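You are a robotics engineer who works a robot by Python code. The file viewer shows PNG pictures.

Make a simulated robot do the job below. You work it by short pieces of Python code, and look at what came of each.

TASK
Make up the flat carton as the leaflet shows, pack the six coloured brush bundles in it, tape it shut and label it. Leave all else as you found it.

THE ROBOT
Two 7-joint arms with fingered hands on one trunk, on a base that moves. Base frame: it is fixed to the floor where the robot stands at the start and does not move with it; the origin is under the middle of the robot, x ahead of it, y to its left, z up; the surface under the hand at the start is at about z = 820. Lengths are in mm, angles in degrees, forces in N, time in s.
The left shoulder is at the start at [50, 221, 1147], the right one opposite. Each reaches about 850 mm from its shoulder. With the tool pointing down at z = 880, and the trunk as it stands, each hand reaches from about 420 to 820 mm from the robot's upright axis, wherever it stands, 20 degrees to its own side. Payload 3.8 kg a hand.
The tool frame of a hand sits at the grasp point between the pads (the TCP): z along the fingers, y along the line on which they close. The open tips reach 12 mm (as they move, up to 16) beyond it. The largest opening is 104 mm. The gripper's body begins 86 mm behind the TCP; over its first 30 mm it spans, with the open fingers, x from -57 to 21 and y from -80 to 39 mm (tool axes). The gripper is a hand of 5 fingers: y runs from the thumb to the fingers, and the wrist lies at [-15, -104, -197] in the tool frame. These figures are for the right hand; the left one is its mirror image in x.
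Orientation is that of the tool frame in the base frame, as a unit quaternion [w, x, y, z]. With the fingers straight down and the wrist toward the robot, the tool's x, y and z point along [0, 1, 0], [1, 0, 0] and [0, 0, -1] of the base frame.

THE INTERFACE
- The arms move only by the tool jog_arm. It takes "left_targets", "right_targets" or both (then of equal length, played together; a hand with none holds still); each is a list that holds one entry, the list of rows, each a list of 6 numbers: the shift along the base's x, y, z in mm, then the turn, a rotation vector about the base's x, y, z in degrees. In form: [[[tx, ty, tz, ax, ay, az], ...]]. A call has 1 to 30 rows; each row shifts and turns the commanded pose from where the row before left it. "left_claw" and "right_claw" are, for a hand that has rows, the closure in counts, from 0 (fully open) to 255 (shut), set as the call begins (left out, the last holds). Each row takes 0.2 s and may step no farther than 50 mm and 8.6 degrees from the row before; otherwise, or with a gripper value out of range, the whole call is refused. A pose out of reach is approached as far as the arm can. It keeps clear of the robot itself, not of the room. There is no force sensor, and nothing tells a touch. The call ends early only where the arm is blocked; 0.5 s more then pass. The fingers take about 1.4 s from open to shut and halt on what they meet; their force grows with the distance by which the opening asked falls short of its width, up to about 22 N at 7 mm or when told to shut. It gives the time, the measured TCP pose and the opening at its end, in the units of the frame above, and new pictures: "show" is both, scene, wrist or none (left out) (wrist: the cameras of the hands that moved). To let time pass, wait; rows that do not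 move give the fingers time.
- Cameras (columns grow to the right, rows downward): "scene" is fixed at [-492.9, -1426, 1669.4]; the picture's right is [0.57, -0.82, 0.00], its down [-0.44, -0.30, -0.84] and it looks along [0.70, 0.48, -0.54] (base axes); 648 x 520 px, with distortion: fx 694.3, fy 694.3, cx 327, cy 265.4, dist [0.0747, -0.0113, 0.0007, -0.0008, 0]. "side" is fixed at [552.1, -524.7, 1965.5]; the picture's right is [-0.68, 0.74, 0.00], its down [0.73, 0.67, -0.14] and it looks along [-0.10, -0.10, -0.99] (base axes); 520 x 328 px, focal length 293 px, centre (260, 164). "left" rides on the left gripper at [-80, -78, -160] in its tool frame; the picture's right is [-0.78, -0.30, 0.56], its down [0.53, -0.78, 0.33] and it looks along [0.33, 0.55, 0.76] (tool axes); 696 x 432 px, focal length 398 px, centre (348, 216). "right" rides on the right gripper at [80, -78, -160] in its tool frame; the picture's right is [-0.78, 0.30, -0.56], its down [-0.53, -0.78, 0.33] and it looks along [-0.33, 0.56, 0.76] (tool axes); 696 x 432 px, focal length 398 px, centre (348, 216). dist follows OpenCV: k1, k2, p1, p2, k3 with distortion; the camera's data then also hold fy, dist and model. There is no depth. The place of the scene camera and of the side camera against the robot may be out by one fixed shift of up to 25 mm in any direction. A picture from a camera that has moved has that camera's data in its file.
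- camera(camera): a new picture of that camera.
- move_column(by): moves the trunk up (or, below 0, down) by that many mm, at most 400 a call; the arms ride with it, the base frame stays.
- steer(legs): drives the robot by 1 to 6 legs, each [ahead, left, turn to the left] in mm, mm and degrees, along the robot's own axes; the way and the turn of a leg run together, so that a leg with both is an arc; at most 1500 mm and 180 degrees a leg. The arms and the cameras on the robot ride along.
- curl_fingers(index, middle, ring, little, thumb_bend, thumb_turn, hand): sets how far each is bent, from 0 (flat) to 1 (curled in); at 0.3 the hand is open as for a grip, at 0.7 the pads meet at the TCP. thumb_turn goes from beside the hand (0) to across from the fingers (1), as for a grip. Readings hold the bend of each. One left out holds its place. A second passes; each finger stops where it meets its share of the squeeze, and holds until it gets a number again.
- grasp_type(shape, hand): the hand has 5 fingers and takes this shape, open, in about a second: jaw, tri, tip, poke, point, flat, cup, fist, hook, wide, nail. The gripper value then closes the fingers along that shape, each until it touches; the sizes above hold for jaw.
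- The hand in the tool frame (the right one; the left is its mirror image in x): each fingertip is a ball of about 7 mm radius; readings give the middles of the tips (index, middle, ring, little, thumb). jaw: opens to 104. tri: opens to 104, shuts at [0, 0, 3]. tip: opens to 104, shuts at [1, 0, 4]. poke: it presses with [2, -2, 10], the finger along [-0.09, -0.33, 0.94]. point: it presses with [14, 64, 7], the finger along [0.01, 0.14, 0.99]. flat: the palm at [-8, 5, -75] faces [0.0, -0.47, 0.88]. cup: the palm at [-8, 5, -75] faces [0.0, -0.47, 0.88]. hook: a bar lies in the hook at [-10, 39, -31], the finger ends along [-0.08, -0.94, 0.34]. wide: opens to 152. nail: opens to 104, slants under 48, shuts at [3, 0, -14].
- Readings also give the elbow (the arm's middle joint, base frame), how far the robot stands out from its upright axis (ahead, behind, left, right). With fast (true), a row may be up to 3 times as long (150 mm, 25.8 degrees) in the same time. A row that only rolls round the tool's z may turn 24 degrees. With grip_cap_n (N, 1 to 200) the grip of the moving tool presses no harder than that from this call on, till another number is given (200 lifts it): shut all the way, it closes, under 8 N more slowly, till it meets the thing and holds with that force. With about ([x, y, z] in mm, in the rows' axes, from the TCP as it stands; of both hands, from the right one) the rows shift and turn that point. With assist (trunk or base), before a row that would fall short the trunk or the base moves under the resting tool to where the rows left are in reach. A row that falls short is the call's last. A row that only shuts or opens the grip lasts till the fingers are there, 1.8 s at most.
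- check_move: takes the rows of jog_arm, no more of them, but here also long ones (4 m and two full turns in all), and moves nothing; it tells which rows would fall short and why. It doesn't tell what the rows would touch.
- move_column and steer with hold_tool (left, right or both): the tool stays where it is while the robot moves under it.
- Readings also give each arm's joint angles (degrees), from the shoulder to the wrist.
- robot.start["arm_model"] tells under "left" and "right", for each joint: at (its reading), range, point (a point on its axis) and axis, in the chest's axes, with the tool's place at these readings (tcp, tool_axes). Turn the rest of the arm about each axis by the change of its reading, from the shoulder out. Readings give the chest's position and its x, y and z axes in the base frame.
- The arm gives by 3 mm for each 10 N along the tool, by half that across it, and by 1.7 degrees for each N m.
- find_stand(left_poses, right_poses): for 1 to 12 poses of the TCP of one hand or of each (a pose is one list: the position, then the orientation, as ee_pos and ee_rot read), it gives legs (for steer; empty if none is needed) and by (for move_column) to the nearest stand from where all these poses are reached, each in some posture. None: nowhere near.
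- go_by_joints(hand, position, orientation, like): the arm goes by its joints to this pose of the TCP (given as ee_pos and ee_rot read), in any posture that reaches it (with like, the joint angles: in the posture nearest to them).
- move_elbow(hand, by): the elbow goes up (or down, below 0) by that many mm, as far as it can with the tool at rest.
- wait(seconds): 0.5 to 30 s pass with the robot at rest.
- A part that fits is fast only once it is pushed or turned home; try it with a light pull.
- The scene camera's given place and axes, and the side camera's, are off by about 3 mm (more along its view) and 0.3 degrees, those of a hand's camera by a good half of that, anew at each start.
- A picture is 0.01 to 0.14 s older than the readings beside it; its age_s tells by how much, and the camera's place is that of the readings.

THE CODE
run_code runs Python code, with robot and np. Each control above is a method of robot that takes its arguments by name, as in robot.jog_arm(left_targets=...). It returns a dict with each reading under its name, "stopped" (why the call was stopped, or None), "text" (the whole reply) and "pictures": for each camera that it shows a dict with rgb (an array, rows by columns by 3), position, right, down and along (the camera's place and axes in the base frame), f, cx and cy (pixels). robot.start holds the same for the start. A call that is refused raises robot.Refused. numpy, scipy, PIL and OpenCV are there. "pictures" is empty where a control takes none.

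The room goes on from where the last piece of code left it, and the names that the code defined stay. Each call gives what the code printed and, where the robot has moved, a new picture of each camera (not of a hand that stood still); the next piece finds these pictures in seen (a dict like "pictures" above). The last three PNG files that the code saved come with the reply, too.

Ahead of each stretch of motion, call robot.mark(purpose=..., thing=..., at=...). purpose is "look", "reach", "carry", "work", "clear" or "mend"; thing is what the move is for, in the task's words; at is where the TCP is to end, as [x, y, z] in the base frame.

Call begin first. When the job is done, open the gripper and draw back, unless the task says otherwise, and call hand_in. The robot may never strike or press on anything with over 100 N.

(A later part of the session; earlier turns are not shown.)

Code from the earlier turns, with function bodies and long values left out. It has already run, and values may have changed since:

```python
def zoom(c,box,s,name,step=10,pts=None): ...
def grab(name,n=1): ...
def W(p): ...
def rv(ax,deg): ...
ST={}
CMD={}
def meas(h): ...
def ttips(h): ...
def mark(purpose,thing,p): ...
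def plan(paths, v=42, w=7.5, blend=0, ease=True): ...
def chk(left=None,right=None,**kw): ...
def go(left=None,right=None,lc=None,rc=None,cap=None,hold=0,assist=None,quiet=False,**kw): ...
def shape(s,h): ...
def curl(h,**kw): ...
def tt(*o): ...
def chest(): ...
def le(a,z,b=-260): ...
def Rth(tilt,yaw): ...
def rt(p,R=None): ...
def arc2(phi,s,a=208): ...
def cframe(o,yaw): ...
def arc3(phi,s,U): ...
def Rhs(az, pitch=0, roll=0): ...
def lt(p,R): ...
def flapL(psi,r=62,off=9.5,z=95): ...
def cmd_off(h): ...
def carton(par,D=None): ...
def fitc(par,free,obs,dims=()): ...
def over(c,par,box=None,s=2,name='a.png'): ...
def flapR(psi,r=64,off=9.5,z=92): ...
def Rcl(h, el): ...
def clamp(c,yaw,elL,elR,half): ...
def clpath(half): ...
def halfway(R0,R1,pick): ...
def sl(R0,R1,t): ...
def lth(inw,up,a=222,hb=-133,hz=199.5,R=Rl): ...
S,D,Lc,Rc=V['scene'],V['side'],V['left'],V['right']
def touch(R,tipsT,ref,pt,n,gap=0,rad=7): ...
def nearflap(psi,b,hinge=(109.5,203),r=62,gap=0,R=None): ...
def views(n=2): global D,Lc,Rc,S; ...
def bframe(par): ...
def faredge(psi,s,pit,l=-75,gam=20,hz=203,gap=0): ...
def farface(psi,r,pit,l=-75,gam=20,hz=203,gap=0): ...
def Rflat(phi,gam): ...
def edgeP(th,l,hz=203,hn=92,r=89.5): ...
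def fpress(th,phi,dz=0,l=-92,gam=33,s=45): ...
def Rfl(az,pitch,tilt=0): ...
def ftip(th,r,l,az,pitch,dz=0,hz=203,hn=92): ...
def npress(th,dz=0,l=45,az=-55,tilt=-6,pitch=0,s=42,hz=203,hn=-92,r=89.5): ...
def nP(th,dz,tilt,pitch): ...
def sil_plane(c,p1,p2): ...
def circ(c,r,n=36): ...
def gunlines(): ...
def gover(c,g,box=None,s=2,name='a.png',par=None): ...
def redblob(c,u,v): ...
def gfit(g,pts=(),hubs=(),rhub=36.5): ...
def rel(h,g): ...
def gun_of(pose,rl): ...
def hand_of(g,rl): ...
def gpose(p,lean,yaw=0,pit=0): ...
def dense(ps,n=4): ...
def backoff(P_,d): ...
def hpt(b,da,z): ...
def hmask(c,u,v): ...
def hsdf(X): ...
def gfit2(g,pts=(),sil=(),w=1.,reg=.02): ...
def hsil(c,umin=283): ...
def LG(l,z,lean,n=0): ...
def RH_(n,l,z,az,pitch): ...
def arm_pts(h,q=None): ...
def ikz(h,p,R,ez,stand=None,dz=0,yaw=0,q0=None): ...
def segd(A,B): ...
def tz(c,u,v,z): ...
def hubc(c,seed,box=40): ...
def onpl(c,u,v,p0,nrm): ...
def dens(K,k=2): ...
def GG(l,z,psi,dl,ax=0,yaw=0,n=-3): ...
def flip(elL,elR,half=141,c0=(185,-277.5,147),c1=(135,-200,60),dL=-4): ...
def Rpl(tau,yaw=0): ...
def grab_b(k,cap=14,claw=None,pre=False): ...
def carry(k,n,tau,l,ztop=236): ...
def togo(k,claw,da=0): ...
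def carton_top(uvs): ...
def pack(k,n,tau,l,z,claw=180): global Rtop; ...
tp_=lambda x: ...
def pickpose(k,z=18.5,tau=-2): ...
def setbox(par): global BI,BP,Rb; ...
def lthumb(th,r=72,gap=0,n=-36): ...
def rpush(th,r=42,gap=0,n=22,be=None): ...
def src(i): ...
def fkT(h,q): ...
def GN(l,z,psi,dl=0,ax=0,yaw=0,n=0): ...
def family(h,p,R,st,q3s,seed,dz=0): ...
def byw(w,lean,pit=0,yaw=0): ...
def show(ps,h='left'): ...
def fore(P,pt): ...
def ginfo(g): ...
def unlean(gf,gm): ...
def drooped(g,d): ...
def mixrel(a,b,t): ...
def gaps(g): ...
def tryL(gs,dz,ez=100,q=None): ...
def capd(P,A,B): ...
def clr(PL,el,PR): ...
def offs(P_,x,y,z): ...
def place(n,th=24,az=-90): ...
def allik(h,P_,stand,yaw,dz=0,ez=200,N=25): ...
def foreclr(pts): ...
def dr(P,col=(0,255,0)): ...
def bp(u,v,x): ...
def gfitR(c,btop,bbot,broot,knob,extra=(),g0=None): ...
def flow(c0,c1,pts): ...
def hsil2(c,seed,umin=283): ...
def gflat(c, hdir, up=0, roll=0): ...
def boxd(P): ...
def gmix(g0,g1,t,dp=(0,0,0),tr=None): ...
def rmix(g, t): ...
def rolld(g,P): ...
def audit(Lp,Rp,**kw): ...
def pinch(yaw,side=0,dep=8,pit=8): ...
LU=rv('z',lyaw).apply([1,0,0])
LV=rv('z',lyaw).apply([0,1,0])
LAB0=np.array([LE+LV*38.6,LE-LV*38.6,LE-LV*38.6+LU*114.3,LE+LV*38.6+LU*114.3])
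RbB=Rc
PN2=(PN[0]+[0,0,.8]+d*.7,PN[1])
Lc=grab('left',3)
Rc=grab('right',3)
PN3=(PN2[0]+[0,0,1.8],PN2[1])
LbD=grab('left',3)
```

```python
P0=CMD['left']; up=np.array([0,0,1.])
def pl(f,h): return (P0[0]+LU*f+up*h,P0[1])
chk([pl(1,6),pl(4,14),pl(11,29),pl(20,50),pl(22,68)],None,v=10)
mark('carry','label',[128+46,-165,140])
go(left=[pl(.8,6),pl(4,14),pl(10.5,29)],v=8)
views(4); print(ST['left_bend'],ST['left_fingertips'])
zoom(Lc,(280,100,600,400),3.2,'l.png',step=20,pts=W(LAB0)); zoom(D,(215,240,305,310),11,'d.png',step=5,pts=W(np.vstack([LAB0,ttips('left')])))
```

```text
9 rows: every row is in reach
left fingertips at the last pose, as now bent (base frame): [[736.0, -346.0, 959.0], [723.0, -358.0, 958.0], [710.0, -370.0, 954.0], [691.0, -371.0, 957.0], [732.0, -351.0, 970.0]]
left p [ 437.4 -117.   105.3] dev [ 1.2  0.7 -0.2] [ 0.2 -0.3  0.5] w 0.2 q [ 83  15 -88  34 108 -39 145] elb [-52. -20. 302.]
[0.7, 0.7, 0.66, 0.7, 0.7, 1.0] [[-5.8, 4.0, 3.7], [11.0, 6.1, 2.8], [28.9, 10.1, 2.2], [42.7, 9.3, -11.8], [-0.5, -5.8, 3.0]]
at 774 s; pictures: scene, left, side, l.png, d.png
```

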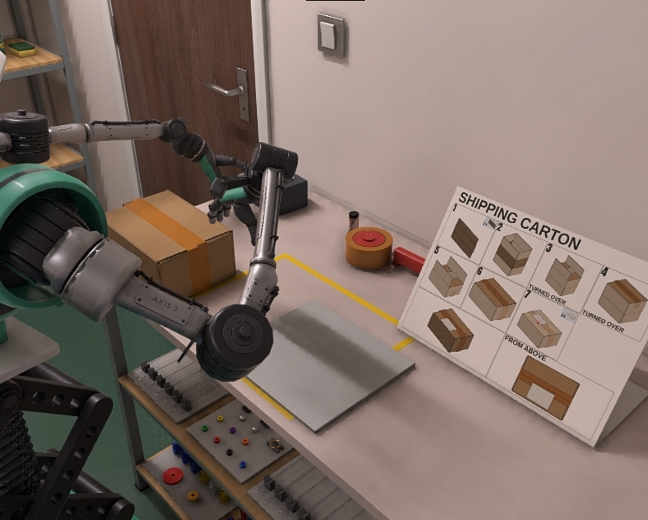

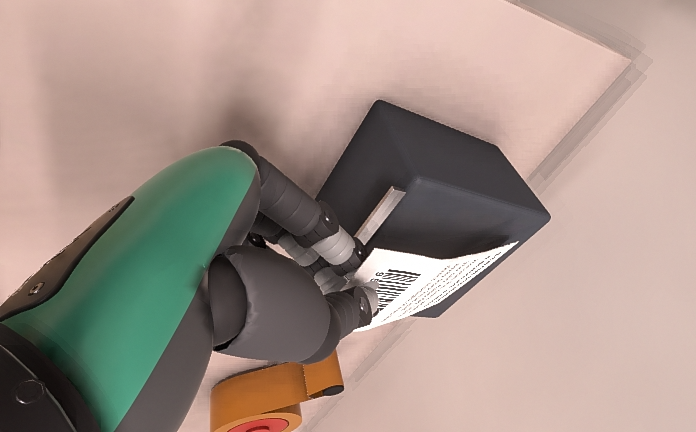

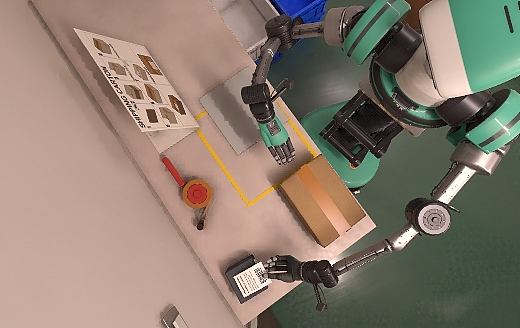

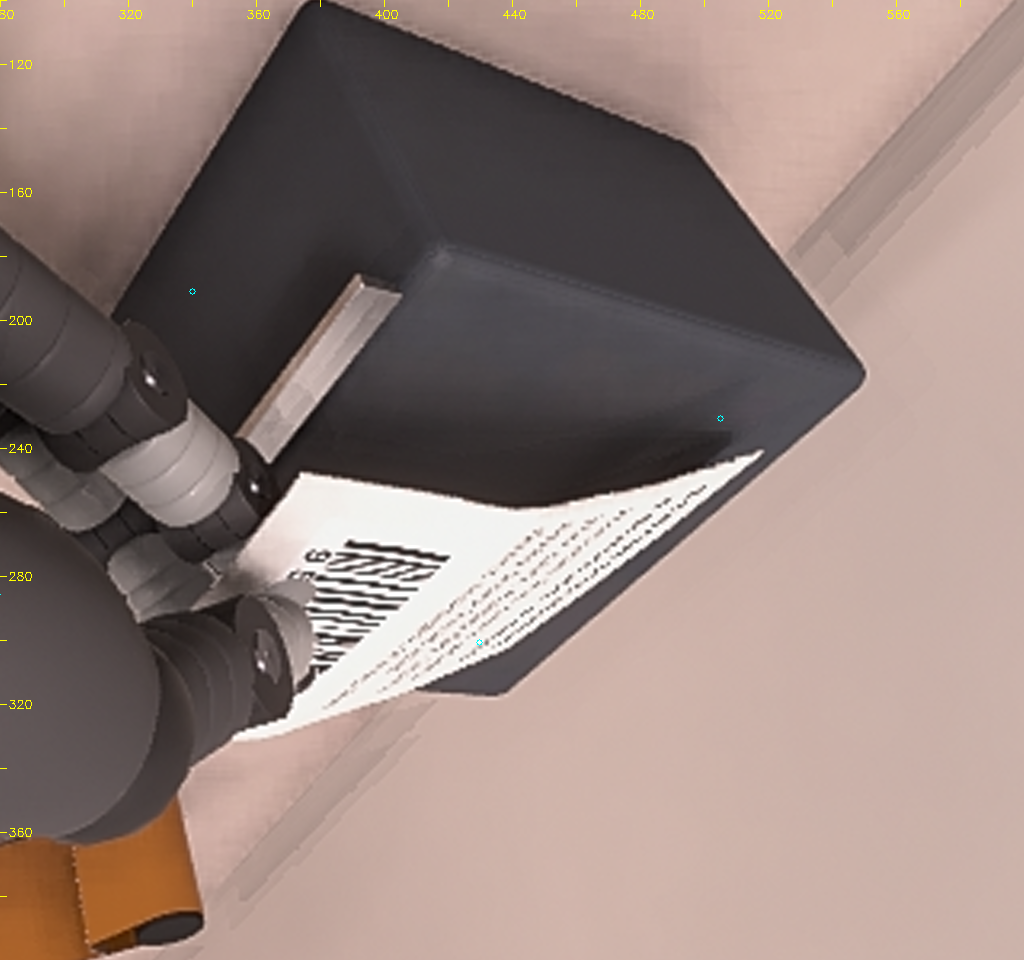

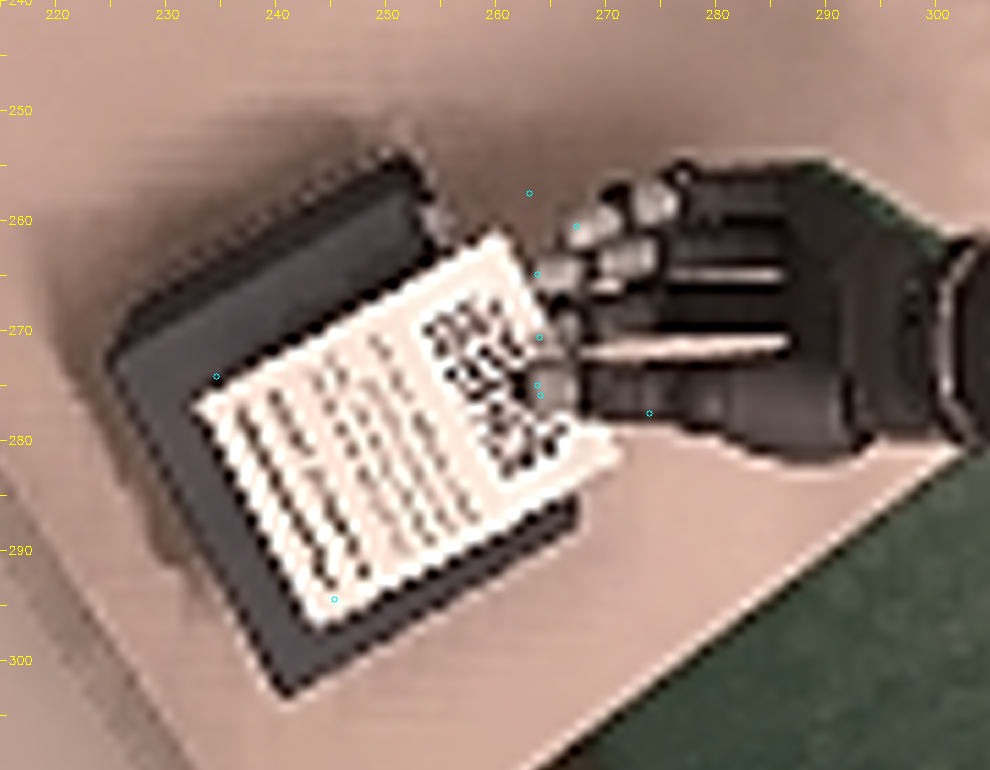

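```python
LbE=Lc; DbE=D
c_nl=tt((Lc,373.5,247.5),(D,272,281.3)); c_fl=tt((Lc,518.5,240.5),(D,243.3,297.5))
c_nr=tz(D,260.2,261,c_nl[2]); c_fr=tz(D,232.3,277,c_fl[2])
kk=onpl(Lc,441,259,c_nl,LV)
print(c_nr,c_fr,'kink',kk,np.linalg.norm(kk-c_nl),np.linalg.norm(c_fl-kk),np.linalg.norm(c_nr-c_nl))
pL_,RL2=meas('left'); print('tcp',pL_); print('in tool',RL2.inv().apply(np.array([c_nl,c_nr,c_fr,c_fl,kk])-pL_).round(1))
print('yaw',np.degrees(np.arctan2(*(c_fl-c_nl)[[1,0]])),np.degrees(np.arctan2(*(c_fr-c_nr)[[1,0]])))
zoom(D,(270,145,380,255),9,'d.png',step=5); zoom(RbB,(150,0,470,270),3.2,'r.png',step=10); zoom(S,(90,180,250,315),6.5,'s.png',step=10)
```

```text
[430.3 -85.4 106.1] [0.4, 0.4]
[543.4 -94.4  81.4] [2.0, 2.0]
[ 425.3 -162.2  106.1] [ 537.9 -170.2   81.4] kink [467.7 -89.  106.3] 37.599166561693615 79.9134685449373 77.01533552415101
tcp [ 437.4 -117.   105.3]
in tool [[-24.    2.4 -21.7]
 [ 45.3  -2.6  11.6]
 [ -3.1   8.2 115.9]
 [-71.8  13.   83.7]
 [-39.3  -2.5  12.4]]
yaw -4.570490326388433 -4.069035797052628
at 774 s; pictures: d.png, r.png, s.png
```

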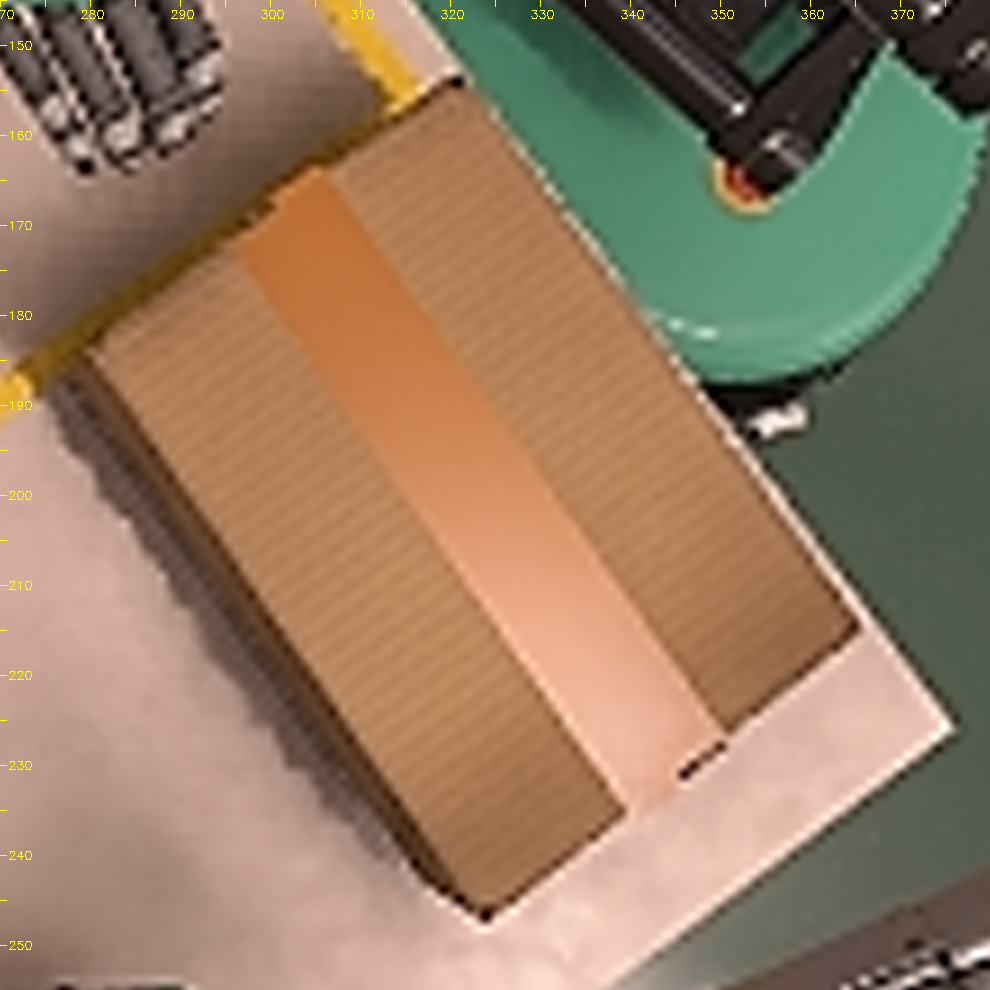

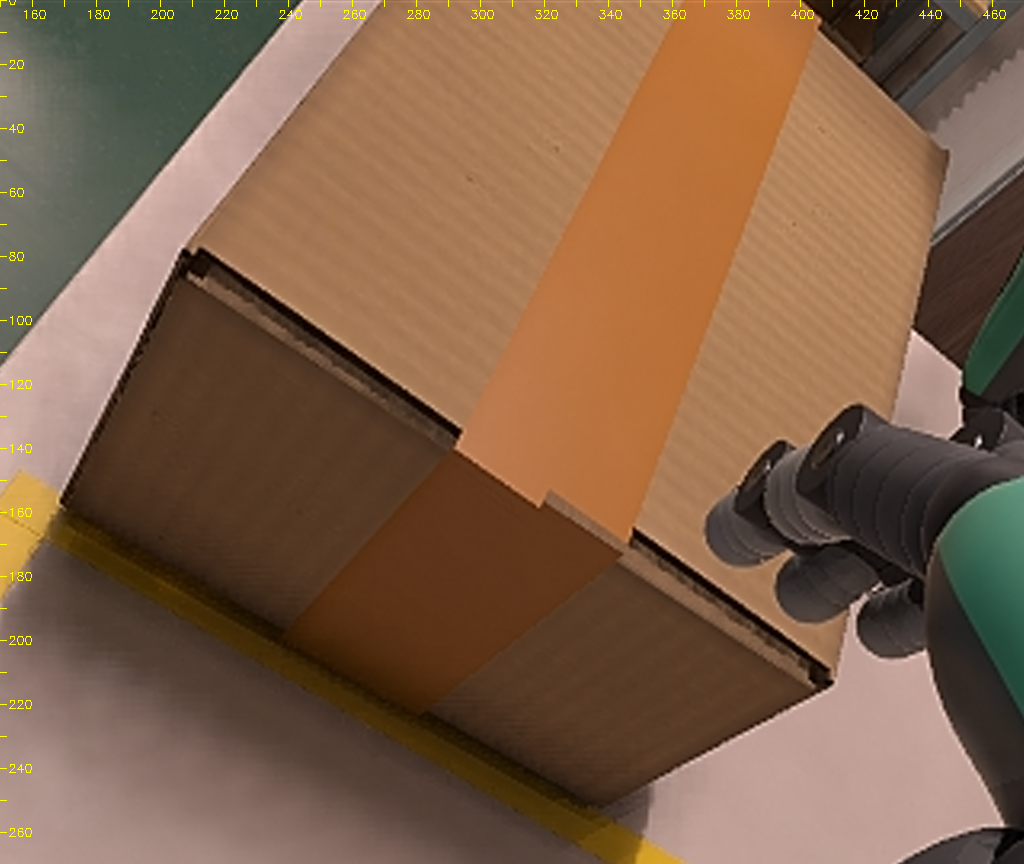

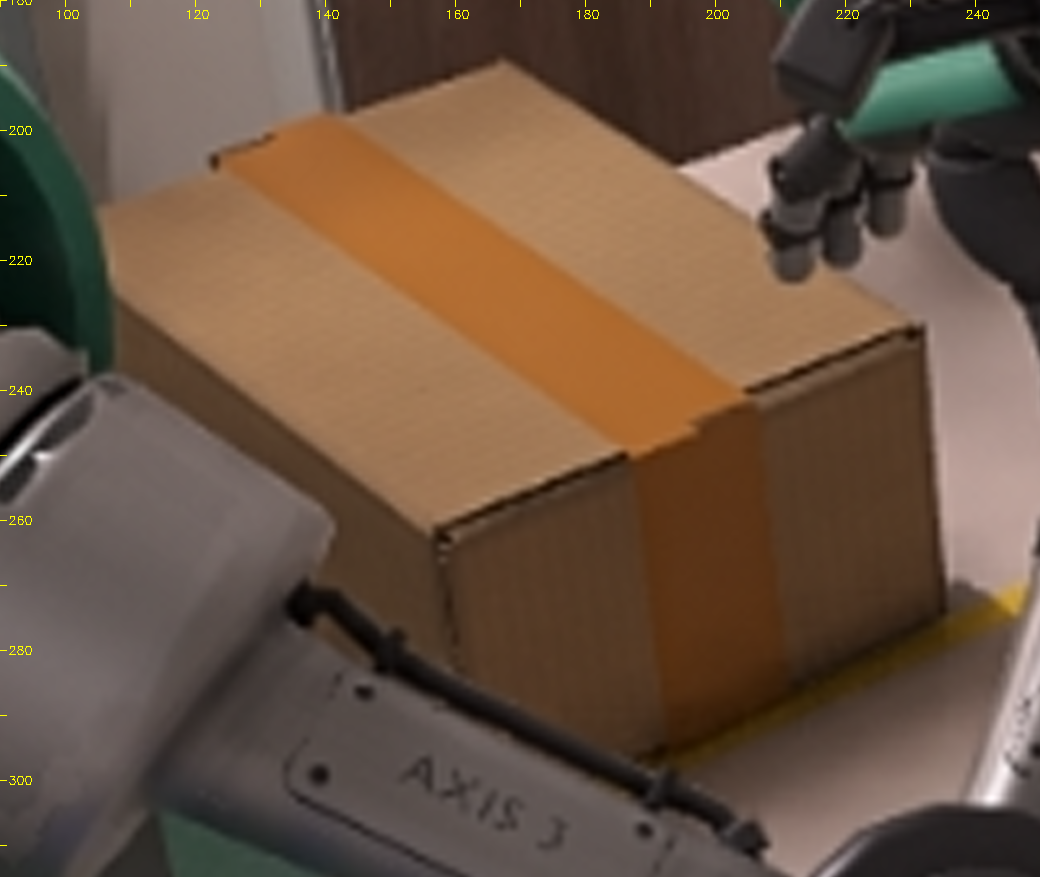

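```python
k_nr=tt((D,321.5,155),(S,158,261.5),(RbB,211.5,77.5)); k_fr=tt((D,280.5,184),(S,230.5,230),(RbB,408,208)); k_fl=tt((D,324,246.7),(S,167.5,189),(RbB,445,46))
k_nl=tz(D,365.5,214.7,k_fl[2]); print(k_nl)
print('tape'); t_nr=tt((D,306.3,163.7),(S,186.5,249.5),(RbB,294,134)); t_fr=tt((D,296,172),(S,204.5,240),(RbB,347.5,164.5)); t_nl=tt((D,351,226.7),(S,123.5,205)); t_fl=tt((D,339.5,235.3),(S,141.5,197.5))
```

```text
[  35.8 -336.8  112.3] [0.8, 1.7, 2.1]
[ 215.2 -334.7  114.6] [1.9, 0.6, 1.9]
[219.6 -77.9 115.4] [0.3, 1.5, 1.5]
[ 38.  -81.4 115.4]
tape
[ 100.3 -341.6  116.8] [0.4, 1.3, 1.6]
[ 147.2 -338.1  119. ] [1.1, 1.2, 1.7]
[105.  -78.6 114.1] [1.7, 1.7]
[153.4 -77.5 115.7] [0.2, 0.2]
at 774 s; pictures: none, as the robot has not moved
```

```python
mark('reach','label on the carton',[83,-300,160])
shape('flat','right')
CY=-90.7; CU=rv('z',CY).apply([1,0,0]); CV=rv('z',CY).apply([0,1,0]); LC=np.array([83.5,-207.5,116.]); FE=LC+CU*57.1
R_now=meas('left')[1]; Lyaw=-4.6
Rlab=rv('z',Lyaw)   # label frame now (x along label, tab level)
relRl=Rlab.inv()*R_now; ne=(c_nl+c_nr)/2; off_ne=Rlab.inv().apply(pL_-ne)   # TCP from near-edge centre in label frame
print(off_ne)
def lab_pose(fe,tilt=14,droop=16.5,yaw=CY):
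    Rt=rv('z',yaw)*rv('b',tilt); ne_=fe-Rt.apply([38.1,0,0])-(rv('z',yaw)*rv('b',tilt+droop)).apply([76,0,0])
    return (ne_+Rt.apply(off_ne),Rt*relRl)
LCL=np.array([[x,y,z] for x in(-6,11,28,44) for y,z in[(38+12,-72),(34+10,-30),(20+9,-10),(6+7,3)]]+[[x,y,z] for x in(-15,55) for y,z in[(35,-95),(0,-125),(-40,-160)]])
TD=lab_pose(FE); HV=lab_pose(FE+[0,0,16])
print(TD[0],'finger low',(TD[0]+TD[1].apply(LCL))[:,2].min()-116)
L0=CMD['left']; R0=CMD['right']
Lp=[(L0[0]+[-18,0,50],sl(L0[1],HV[1],.08)),(np.array([265,-125,198.]),sl(L0[1],HV[1],.6)),(HV[0]+[25,5,16],sl(L0[1],HV[1],.97)),HV]
RPRE=RH_(-44,-88,250,88,30)
Rp=[(R0[0]+(RPRE[0]-R0[0])*t,sl(R0[1],RPRE[1],t)) for t in(.1,.55,.9,1)]
rows,poses=plan({'left':Lp,'right':Rp},blend=1.2,v=32,w=6); q=np.array(ST['left_joint angles']); qr=np.array(ST['right_joint angles'])
FT=np.array(ST['right_fingertips'])
for PL,PR in zip(poses['left'],poses['right']):
    X=PL[0]+PL[1].apply(LCL); far=PL[0]+PL[1].apply([[-3,14,116],[-72,16,84]]); Y=PR[0]+PR[1].apply(FT); q,e,pts=ikz('left',PL[0],PL[1],310,q0=q); qr,er,pr=ikz('right',PR[0],PR[1],210,q0=qr)
    print(PL[0].round(),'box %.0f lab z %.0f box %.0f'%(boxd(X),far[:,2].min(),boxd(far)),q.round().astype(int),'| box %.0f'%boxd(Y),qr.round().astype(int),'lab-R %.0f'%np.linalg.norm(far.mean(0)-Y,axis=1).min())
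chk(Lp+[TD],Rp+[RH_(-44,-41,208,88,30)],blend=1.2,v=32,w=6)
```

```text
right flat [0.01, 0.02, 0.02, 0.03, 0.32, 0.12] [[12.0, 95.4, -24.2], [-10.1, 103.4, -17.2], [-33.0, 95.7, -22.0], [-52.4, 73.1, -32.8], [53.3, 50.1, -46.1]]
[ 9.   7.5 -0.8]
[  91.5 -170.8  160.9] finger low 13.702738854460307
[ 431. -118.  120.] box 79 lab z 89 box 307 [ 85  17 -90  37 111 -40 144] | box 80 [ 35  51 -14 114  90 -91 -37] lab-R 437
[ 418. -118.  143.] box 80 lab z 111 box 289 [ 84  20 -81  42 103 -47 143] | box 77 [ 34  51 -14 115  90 -90 -37] lab-R 417
[ 402. -118.  158.] box 74 lab z 124 box 267 [ 84  23 -76  46 101 -53 140] | box 74 [ 33  52 -14 116  91 -88 -36] lab-R 395
[ 383. -119.  165.] box 62 lab z 129 box 241 [ 83  26 -74  50 102 -57 136] | box 72 [ 33  52 -14 117  91 -87 -36] lab-R 371
[ 363. -120.  171.] box 54 lab z 133 box 213 [ 83  28 -72  52 103 -62 131] | box 69 [ 32  52 -15 118  91 -86 -36] lab-R 346
[ 344. -121.  176.] box 50 lab z 137 box 184 [ 82  30 -70  54 103 -67 127] | box 67 [ 31  53 -15 119  91 -85 -35] lab-R 320
[ 324. -122.  182.] box 44 lab z 140 box 155 [ 82  31 -68  55 104 -72 123] | box 65 [ 30  53 -15 120  90 -84 -35] lab-R 295
[ 304. -123.  187.] box 45 lab z 144 box 126 [ 82  32 -66  57 104 -78 119] | box 63 [ 30  54 -16 121  90 -83 -34] lab-R 269
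[ 284. -124.  192.] box 43 lab z 147 box 98 [ 82  32 -64  58 104 -83 115] | box 61 [ 29  54 -16 122  90 -82 -34] lab-R 243
[ 262. -127.  196.] box 46 lab z 149 box 68 [ 81  33 -63  60 104 -87 112] | box 59 [ 28  54 -16 123  90 -81 -34] lab-R 214
[ 238. -133.  197.] box 47 lab z 149 box 40 [ 81  35 -64  64 105 -90 110] | box 56 [ 28  55 -17 124  90 -79 -33] lab-R 183
[ 211. -140.  196.] box 47 lab z 146 box 29 [ 81  37 -65  68 107 -93 108] | box 54 [ 27  55 -17 125  89 -78 -33] lab-R 150
[ 184. -147.  195.] box 46 lab z 144 box 27 [ 81  39 -66  72 108 -95 106] | box 52 [ 26  55 -18 126  89 -77 -32] lab-R 118
[ 157. -155.  194.] box 46 lab z 142 box 25 [ 81  40 -67  77 109 -97 104] | box 50 [ 26  56 -18 127  89 -76 -32] lab-R 89
[ 131. -162.  191.] box 43 lab z 138 box 21 [ 80  42 -68  81 110 -99 103] | box 47 [ 25  56 -19 128  88 -75 -31] lab-R 67
[ 104. -168.  185.] box 37 lab z 131 box 14 [ 80  43 -70  86 111 -99 102] | box 45 [ 25  56 -19 129  88 -73 -31] lab-R 50
[  91. -171.  177.] box 29 lab z 123 box 6 [ 80  45 -71  89 112 -98 102] | box 43 [ 24  56 -20 129  87 -72 -30] lab-R 49
19 rows: every row is in reach
left fingertips at the last pose, as now bent (base frame): [[373.0, -328.0, 975.0], [360.0, -317.0, 975.0], [347.0, -304.0, 973.0], [345.0, -286.0, 980.0], [367.0, -327.0, 985.0]]
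right fingertips at the last pose, as now bent (base frame): [[320.0, -403.0, 945.0], [344.0, -399.0, 939.0], [364.0, -413.0, 943.0], [378.0, -441.0, 951.0], [270.0, -439.0, 961.0]]
at 775 s; pictures: scene, right, side
```

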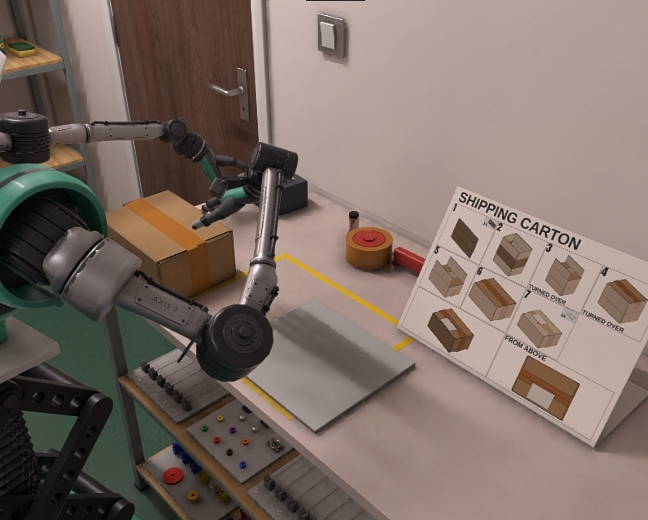

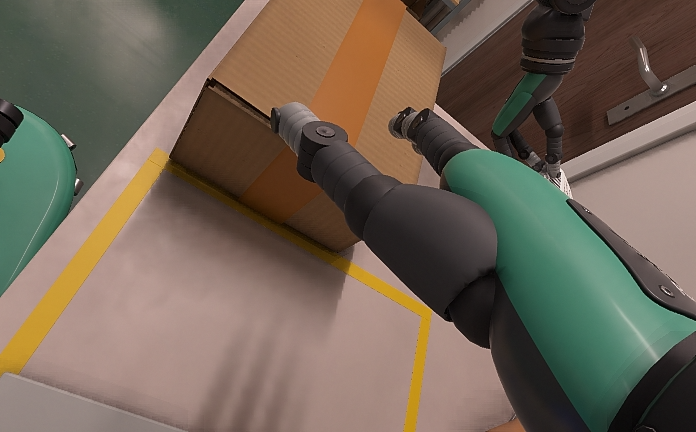

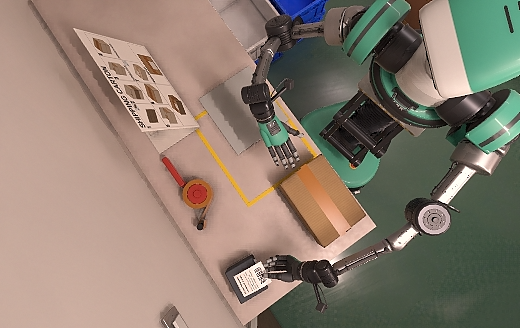

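```python
HV=lab_pose(FE+[0,0,24])
Lp=[(L0[0]+[-18,0,52],sl(L0[1],HV[1],.08)),(np.array([265,-125,205.]),sl(L0[1],HV[1],.6)),(HV[0]+[25,5,14],sl(L0[1],HV[1],.97)),HV]
RPRE=RH_(-44,-100,250,88,30)
Rp=[(R0[0]+(RPRE[0]-R0[0])*t,sl(R0[1],RPRE[1],t)) for t in(.1,.55,.9,1)]
mark('carry','label',TD[0])
go(Lp,Rp,blend=1.2,v=30,w=5.5)
views(5); print(ST['left_fingertips'])
TG=np.array([LC-CU*57.1+CV*38.6,LC-CU*57.1-CV*38.6,LC+CU*57.1-CV*38.6,LC+CU*57.1+CV*38.6])
zoom(Lc,(240,60,660,432),2.4,'l.png',step=20,pts=W(TG)); zoom(D,(280,140,390,250),9,'d.png',step=5,pts=W(TG)); zoom(Rc,(150,0,600,300),2.3,'r.png',step=20,pts=W(TG))
```

```text
left p [  94.2 -168.6  183.4] dev [ 2.7  2.2 -1.5] [-0.3 -0.   0.2] w 0.2 q [ 91  46 -85  89 120 -92  98] elb [-139.  109.  345.]
right p [  70.1 -409.9  132.2] dev [0.7 0.  1.8] [ 0.1  0.1 -0.3] w 95.9 q [ 19  51 -12 130  86 -78 -32] elb [-122. -763.  188.]
[[-5.8, 4.0, 3.7], [11.4, 7.4, 3.1], [28.9, 10.1, 2.2], [42.7, 9.3, -11.8], [-0.5, -5.8, 3.0]]
at 779 s; pictures: scene, right, left, side, l.png, d.png, r.png
```

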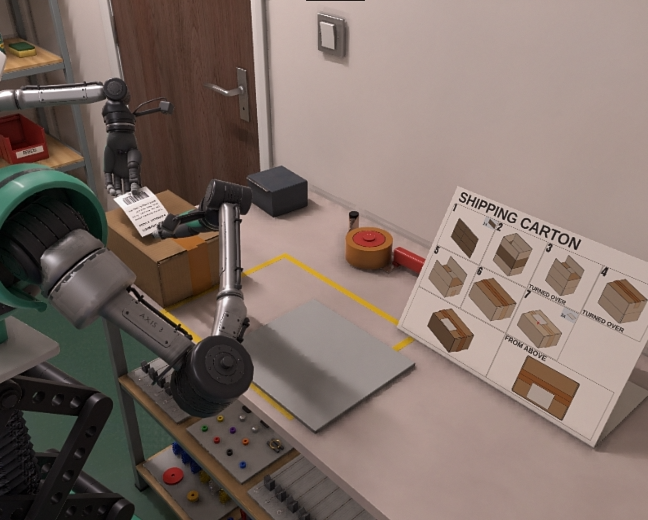

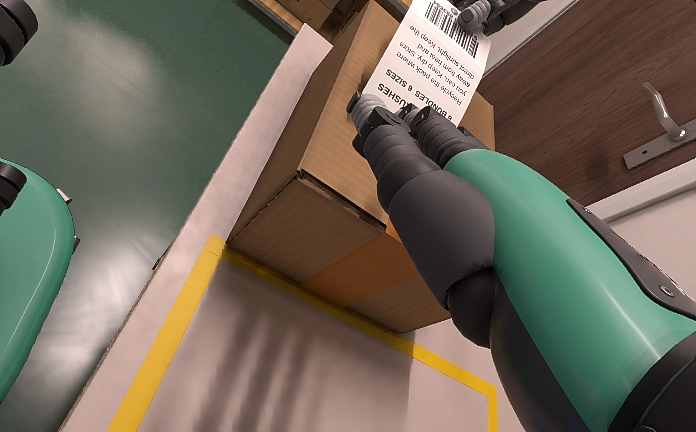

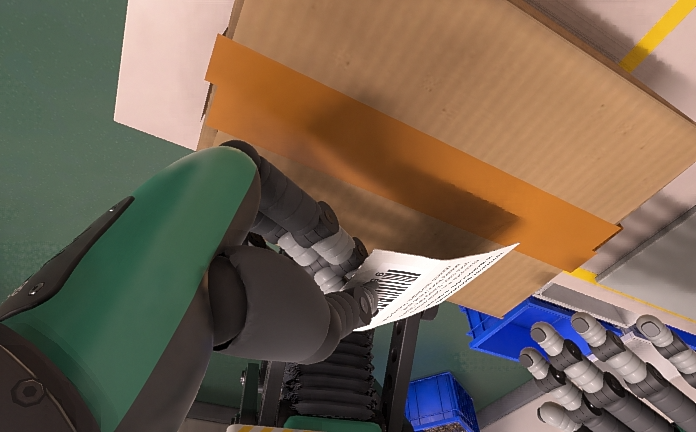

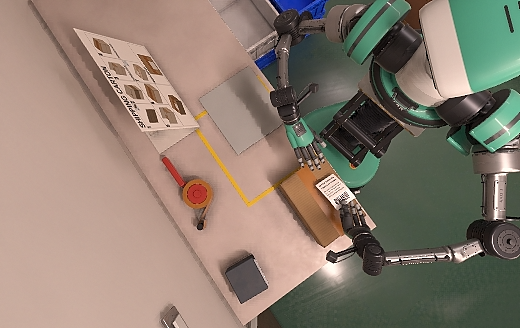

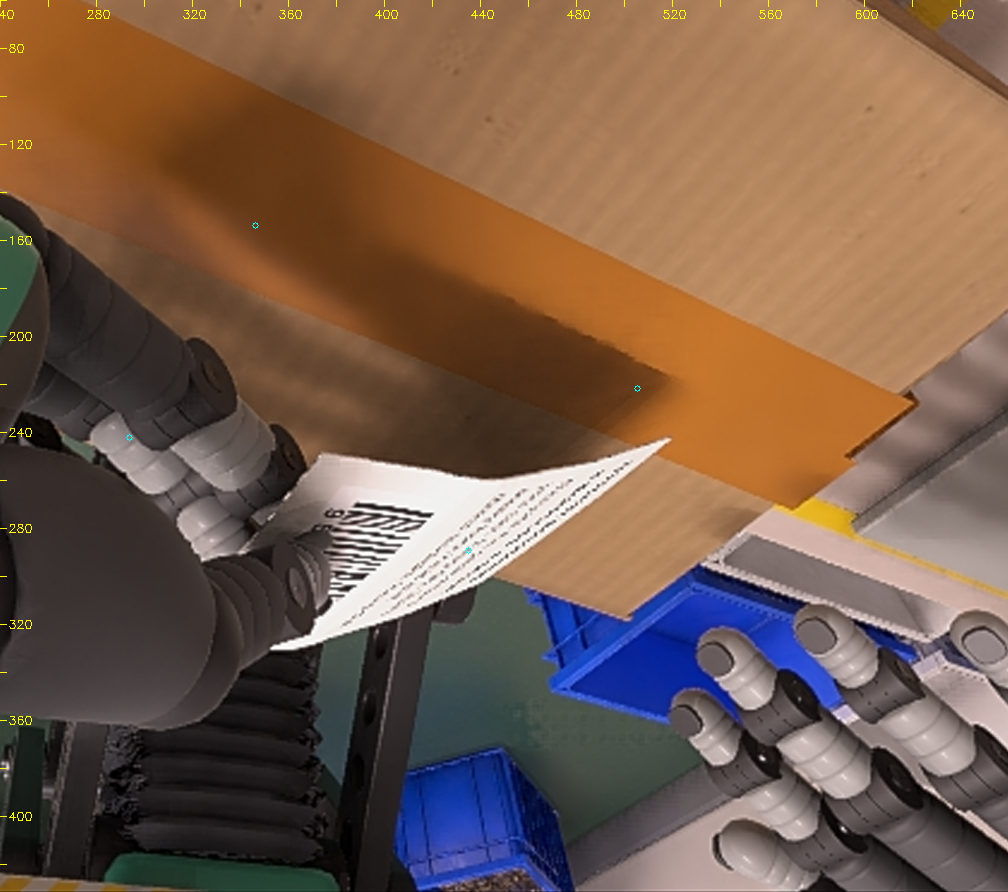

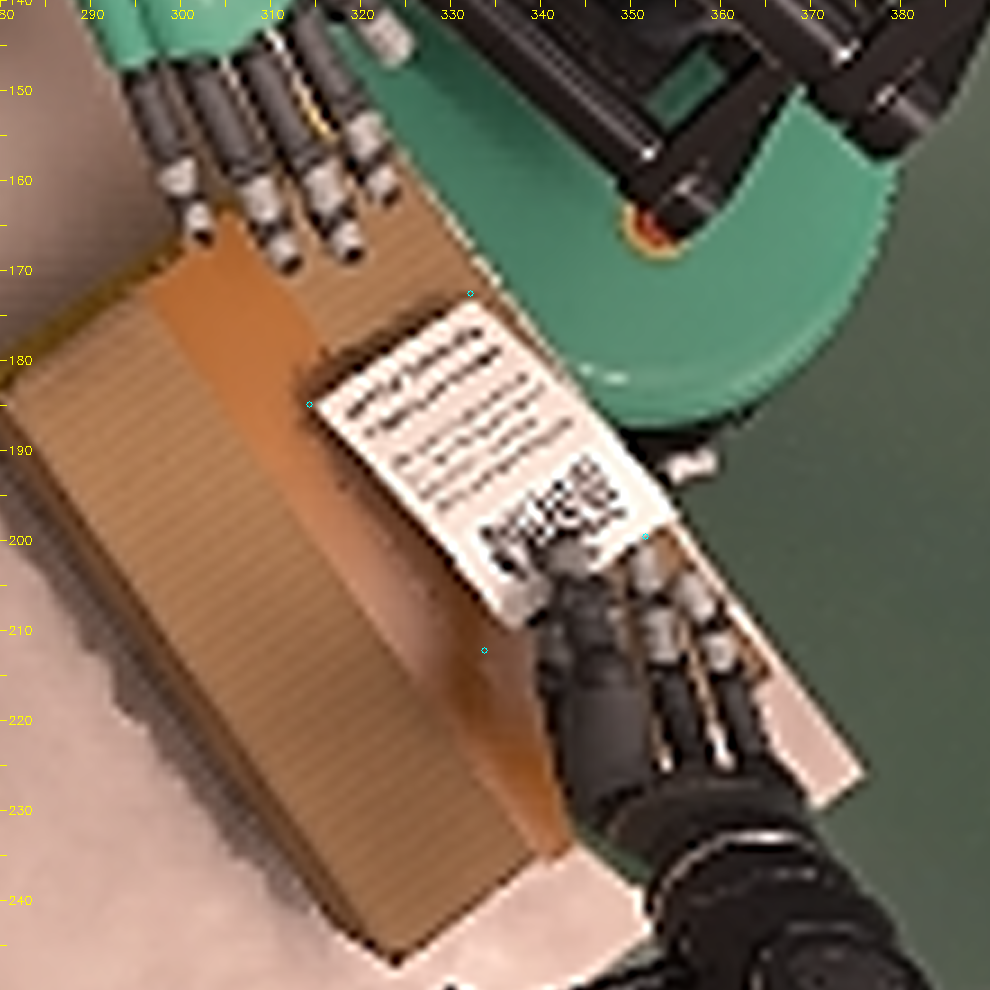

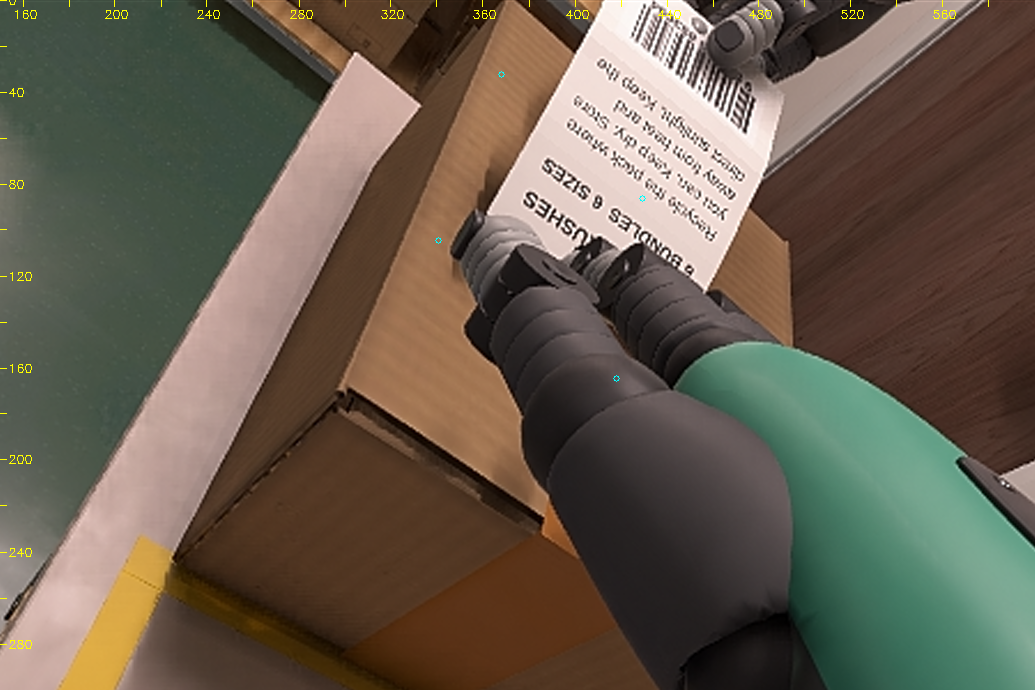

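```python
zoom(S,(100,170,190,250),11,'s.png',step=5,pts=W(TG))
a_fl=tt((Lc,519,242.5),(D,314.7,184.5)); a_nl=tt((Lc,373.5,249),(D,336.5,209.7))
print(tz(D,332.5,173.3,a_fl[2]),tz(D,354.7,197.7,a_nl[2])); print(TG.round(1))
print('tape edge in Lc',tz(Lc,400,128,116.5),tz(Lc,560,203,116.5),tz(Lc,400,214,116.5),tz(Lc,500,250,116.5),'corner',tz(Lc,502,318,114))
```

```text
[ 123.1 -266.7  135. ] [0.2, 0.2]
[ 123.3 -163.1  183.3] [0.1, 0.1]
[  50.  -262.6  135. ] [  51.7 -160.   183.3]
[[ 122.8 -150.9  116. ]
 [  45.6 -149.9  116. ]
 [  44.2 -264.1  116. ]
 [ 121.4 -265.1  116. ]]
tape edge in Lc [ 149.7 -168.8  116.5] [ 148.7 -284.   116.5] [  98.2 -200.2  116.5] [  99.8 -278.8  116.5] corner [  34.7 -337.8  114. ]
at 779 s; pictures: s.png
```

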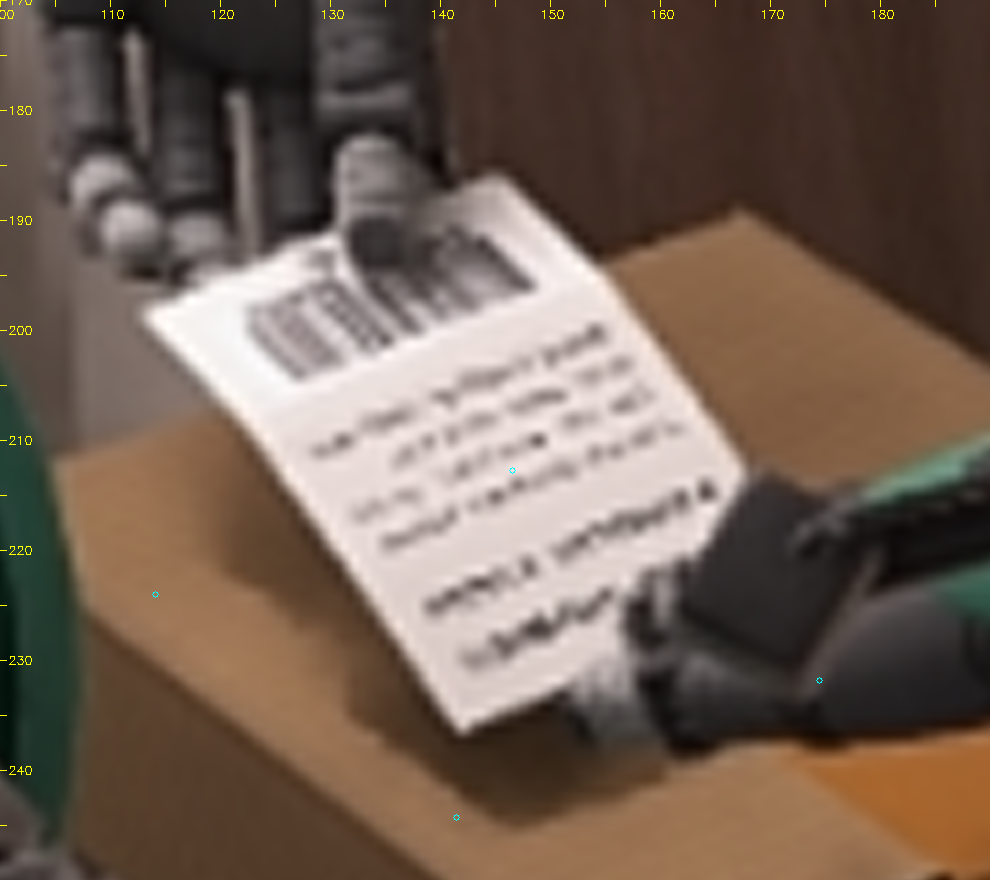

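```python
a_fr=tt((S,142,237),(D,332.5,173.3)); a_nr=tt((S,112.8,198.5),(D,354.7,197.7)); a_nl=tt((Lc,373.5,249),(D,336.5,209.7),(S,145,185.6))
print('width',np.linalg.norm(a_fr-a_fl),np.linalg.norm(a_nr-a_nl))
print('far ctr',(a_fr+a_fl)/2,'near ctr',(a_nr+a_nl)/2,'FE',FE)
v=(a_fr+a_fl-a_nr-a_nl)/2; print('yaw',np.degrees(np.arctan2(v[1],v[0])),np.degrees(np.arctan2(*(a_fl-a_fr)[[1,0]])),np.degrees(np.arctan2(*(a_nl-a_nr)[[1,0]])))
print(ttips('left').round(1))
```

```text
[  48.8 -262.4  130.9] [0.0, 0.0]
[  49.8 -158.9  178.8] [0.8, 0.8]
[ 123.9 -162.6  185.2] [0.8, 0.9, 1.0]
width 74.52656402493187 74.4469730047929
far ctr [  86.  -264.6  132.9] near ctr [  86.8 -160.7  182. ] FE [  82.8 -264.6  116. ]
yaw -90.47675309845518 -3.3210647460083105 -2.8928649085045057
[[  98.1 -172.7  177.8]
 [  83.  -163.8  176.5]
 [  67.8 -154.8  176. ]
 [  61.2 -137.6  182.9]
 [  93.  -173.4  187.7]]
at 779 s; pictures: none, as the robot has not moved
```

```python
ne1=(a_nr+a_nl)/2; fe1=(a_fr+a_fl)/2; PH=meas('left'); dL=CMD['left'][0]-PH[0]
def hand_ne(ne,dt,dyaw=.5):
    Rd=rv(CV,dt)*rv('z',dyaw); return (ne+Rd.apply(PH[0]-ne1)+dL,Rd*CMD['left'][1])
FEz=np.array([82.8,-264.6,115.5])
h1=hand_ne(FEz-CU*104+[0,0,49],0); h2=hand_ne(FEz-CU*106.3+[0,0,42],6); h3=hand_ne(FEz-CU*108+[0,0,35.5],12)
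for P_ in(h1,h2,h3):
    q,e,pts=ikz('left',P_[0],P_[1],345); X=P_[0]-dL+P_[1].apply(LCL); print(P_[0].round(1),q.round(),round(e,1),'finger clear %.1f'%(X[:,2].min()-116),np.argmin(X[:,2]))
chk([h1,h2,h3],None,v=9,w=4)
```

```text
[  88.8 -170.6  167.4] [ 91.  47. -88.  90. 119. -90.  98.] 0.0 finger clear 18.7 1
[  88.8 -168.4  159.6] [ 91.  46. -87.  91. 114. -92. 102.] 0.0 finger clear 15.1 1
[  88.8 -166.7  152.2] [ 91.  44. -86.  92. 110. -95. 106.] 0.0 finger clear 12.3 1
6 rows: every row is in reach
left fingertips at the last pose, as now bent (base frame): [[372.0, -323.0, 965.0], [359.0, -311.0, 966.0], [346.0, -298.0, 968.0], [343.0, -282.0, 978.0], [365.0, -324.0, 975.0]]
at 779 s; pictures: scene, side
```

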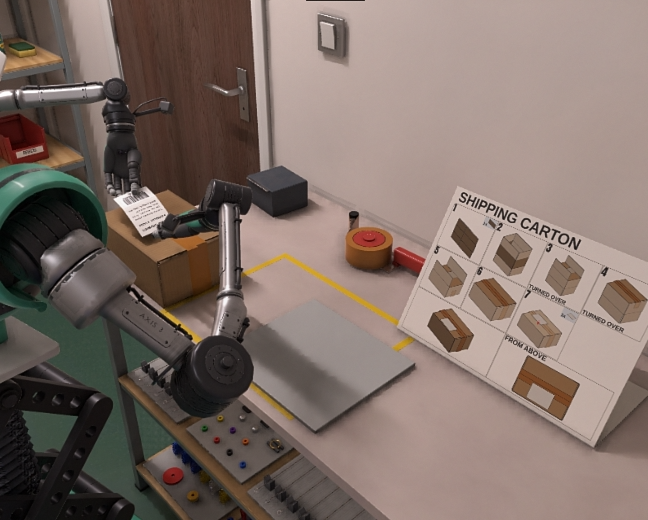

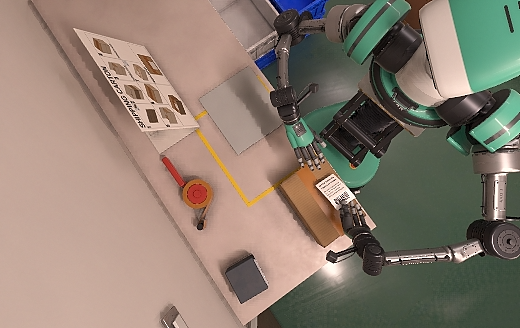

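```python
go(left=[(h1[0]+[0,0,3.5],h1[1])],v=9)
views(5)
zoom(Lc,(330,170,600,370),3.6,'l.png',step=10,pts=W(TG)); zoom(D,(300,160,370,220),14,'d.png',step=5,pts=W(TG)); zoom(S,(100,180,190,260),11,'s.png',step=5,pts=W(TG))
```

```text
left p [  90.8 -168.8  168.9] dev [ 2.   1.7 -2. ] [-0.3  0.  -0. ] w 0.2 q [ 90  47 -86  90 119 -91  98] elb [-142.  111.  341.]
at 780 s; pictures: scene, left, side, l.png, d.png, s.png
```

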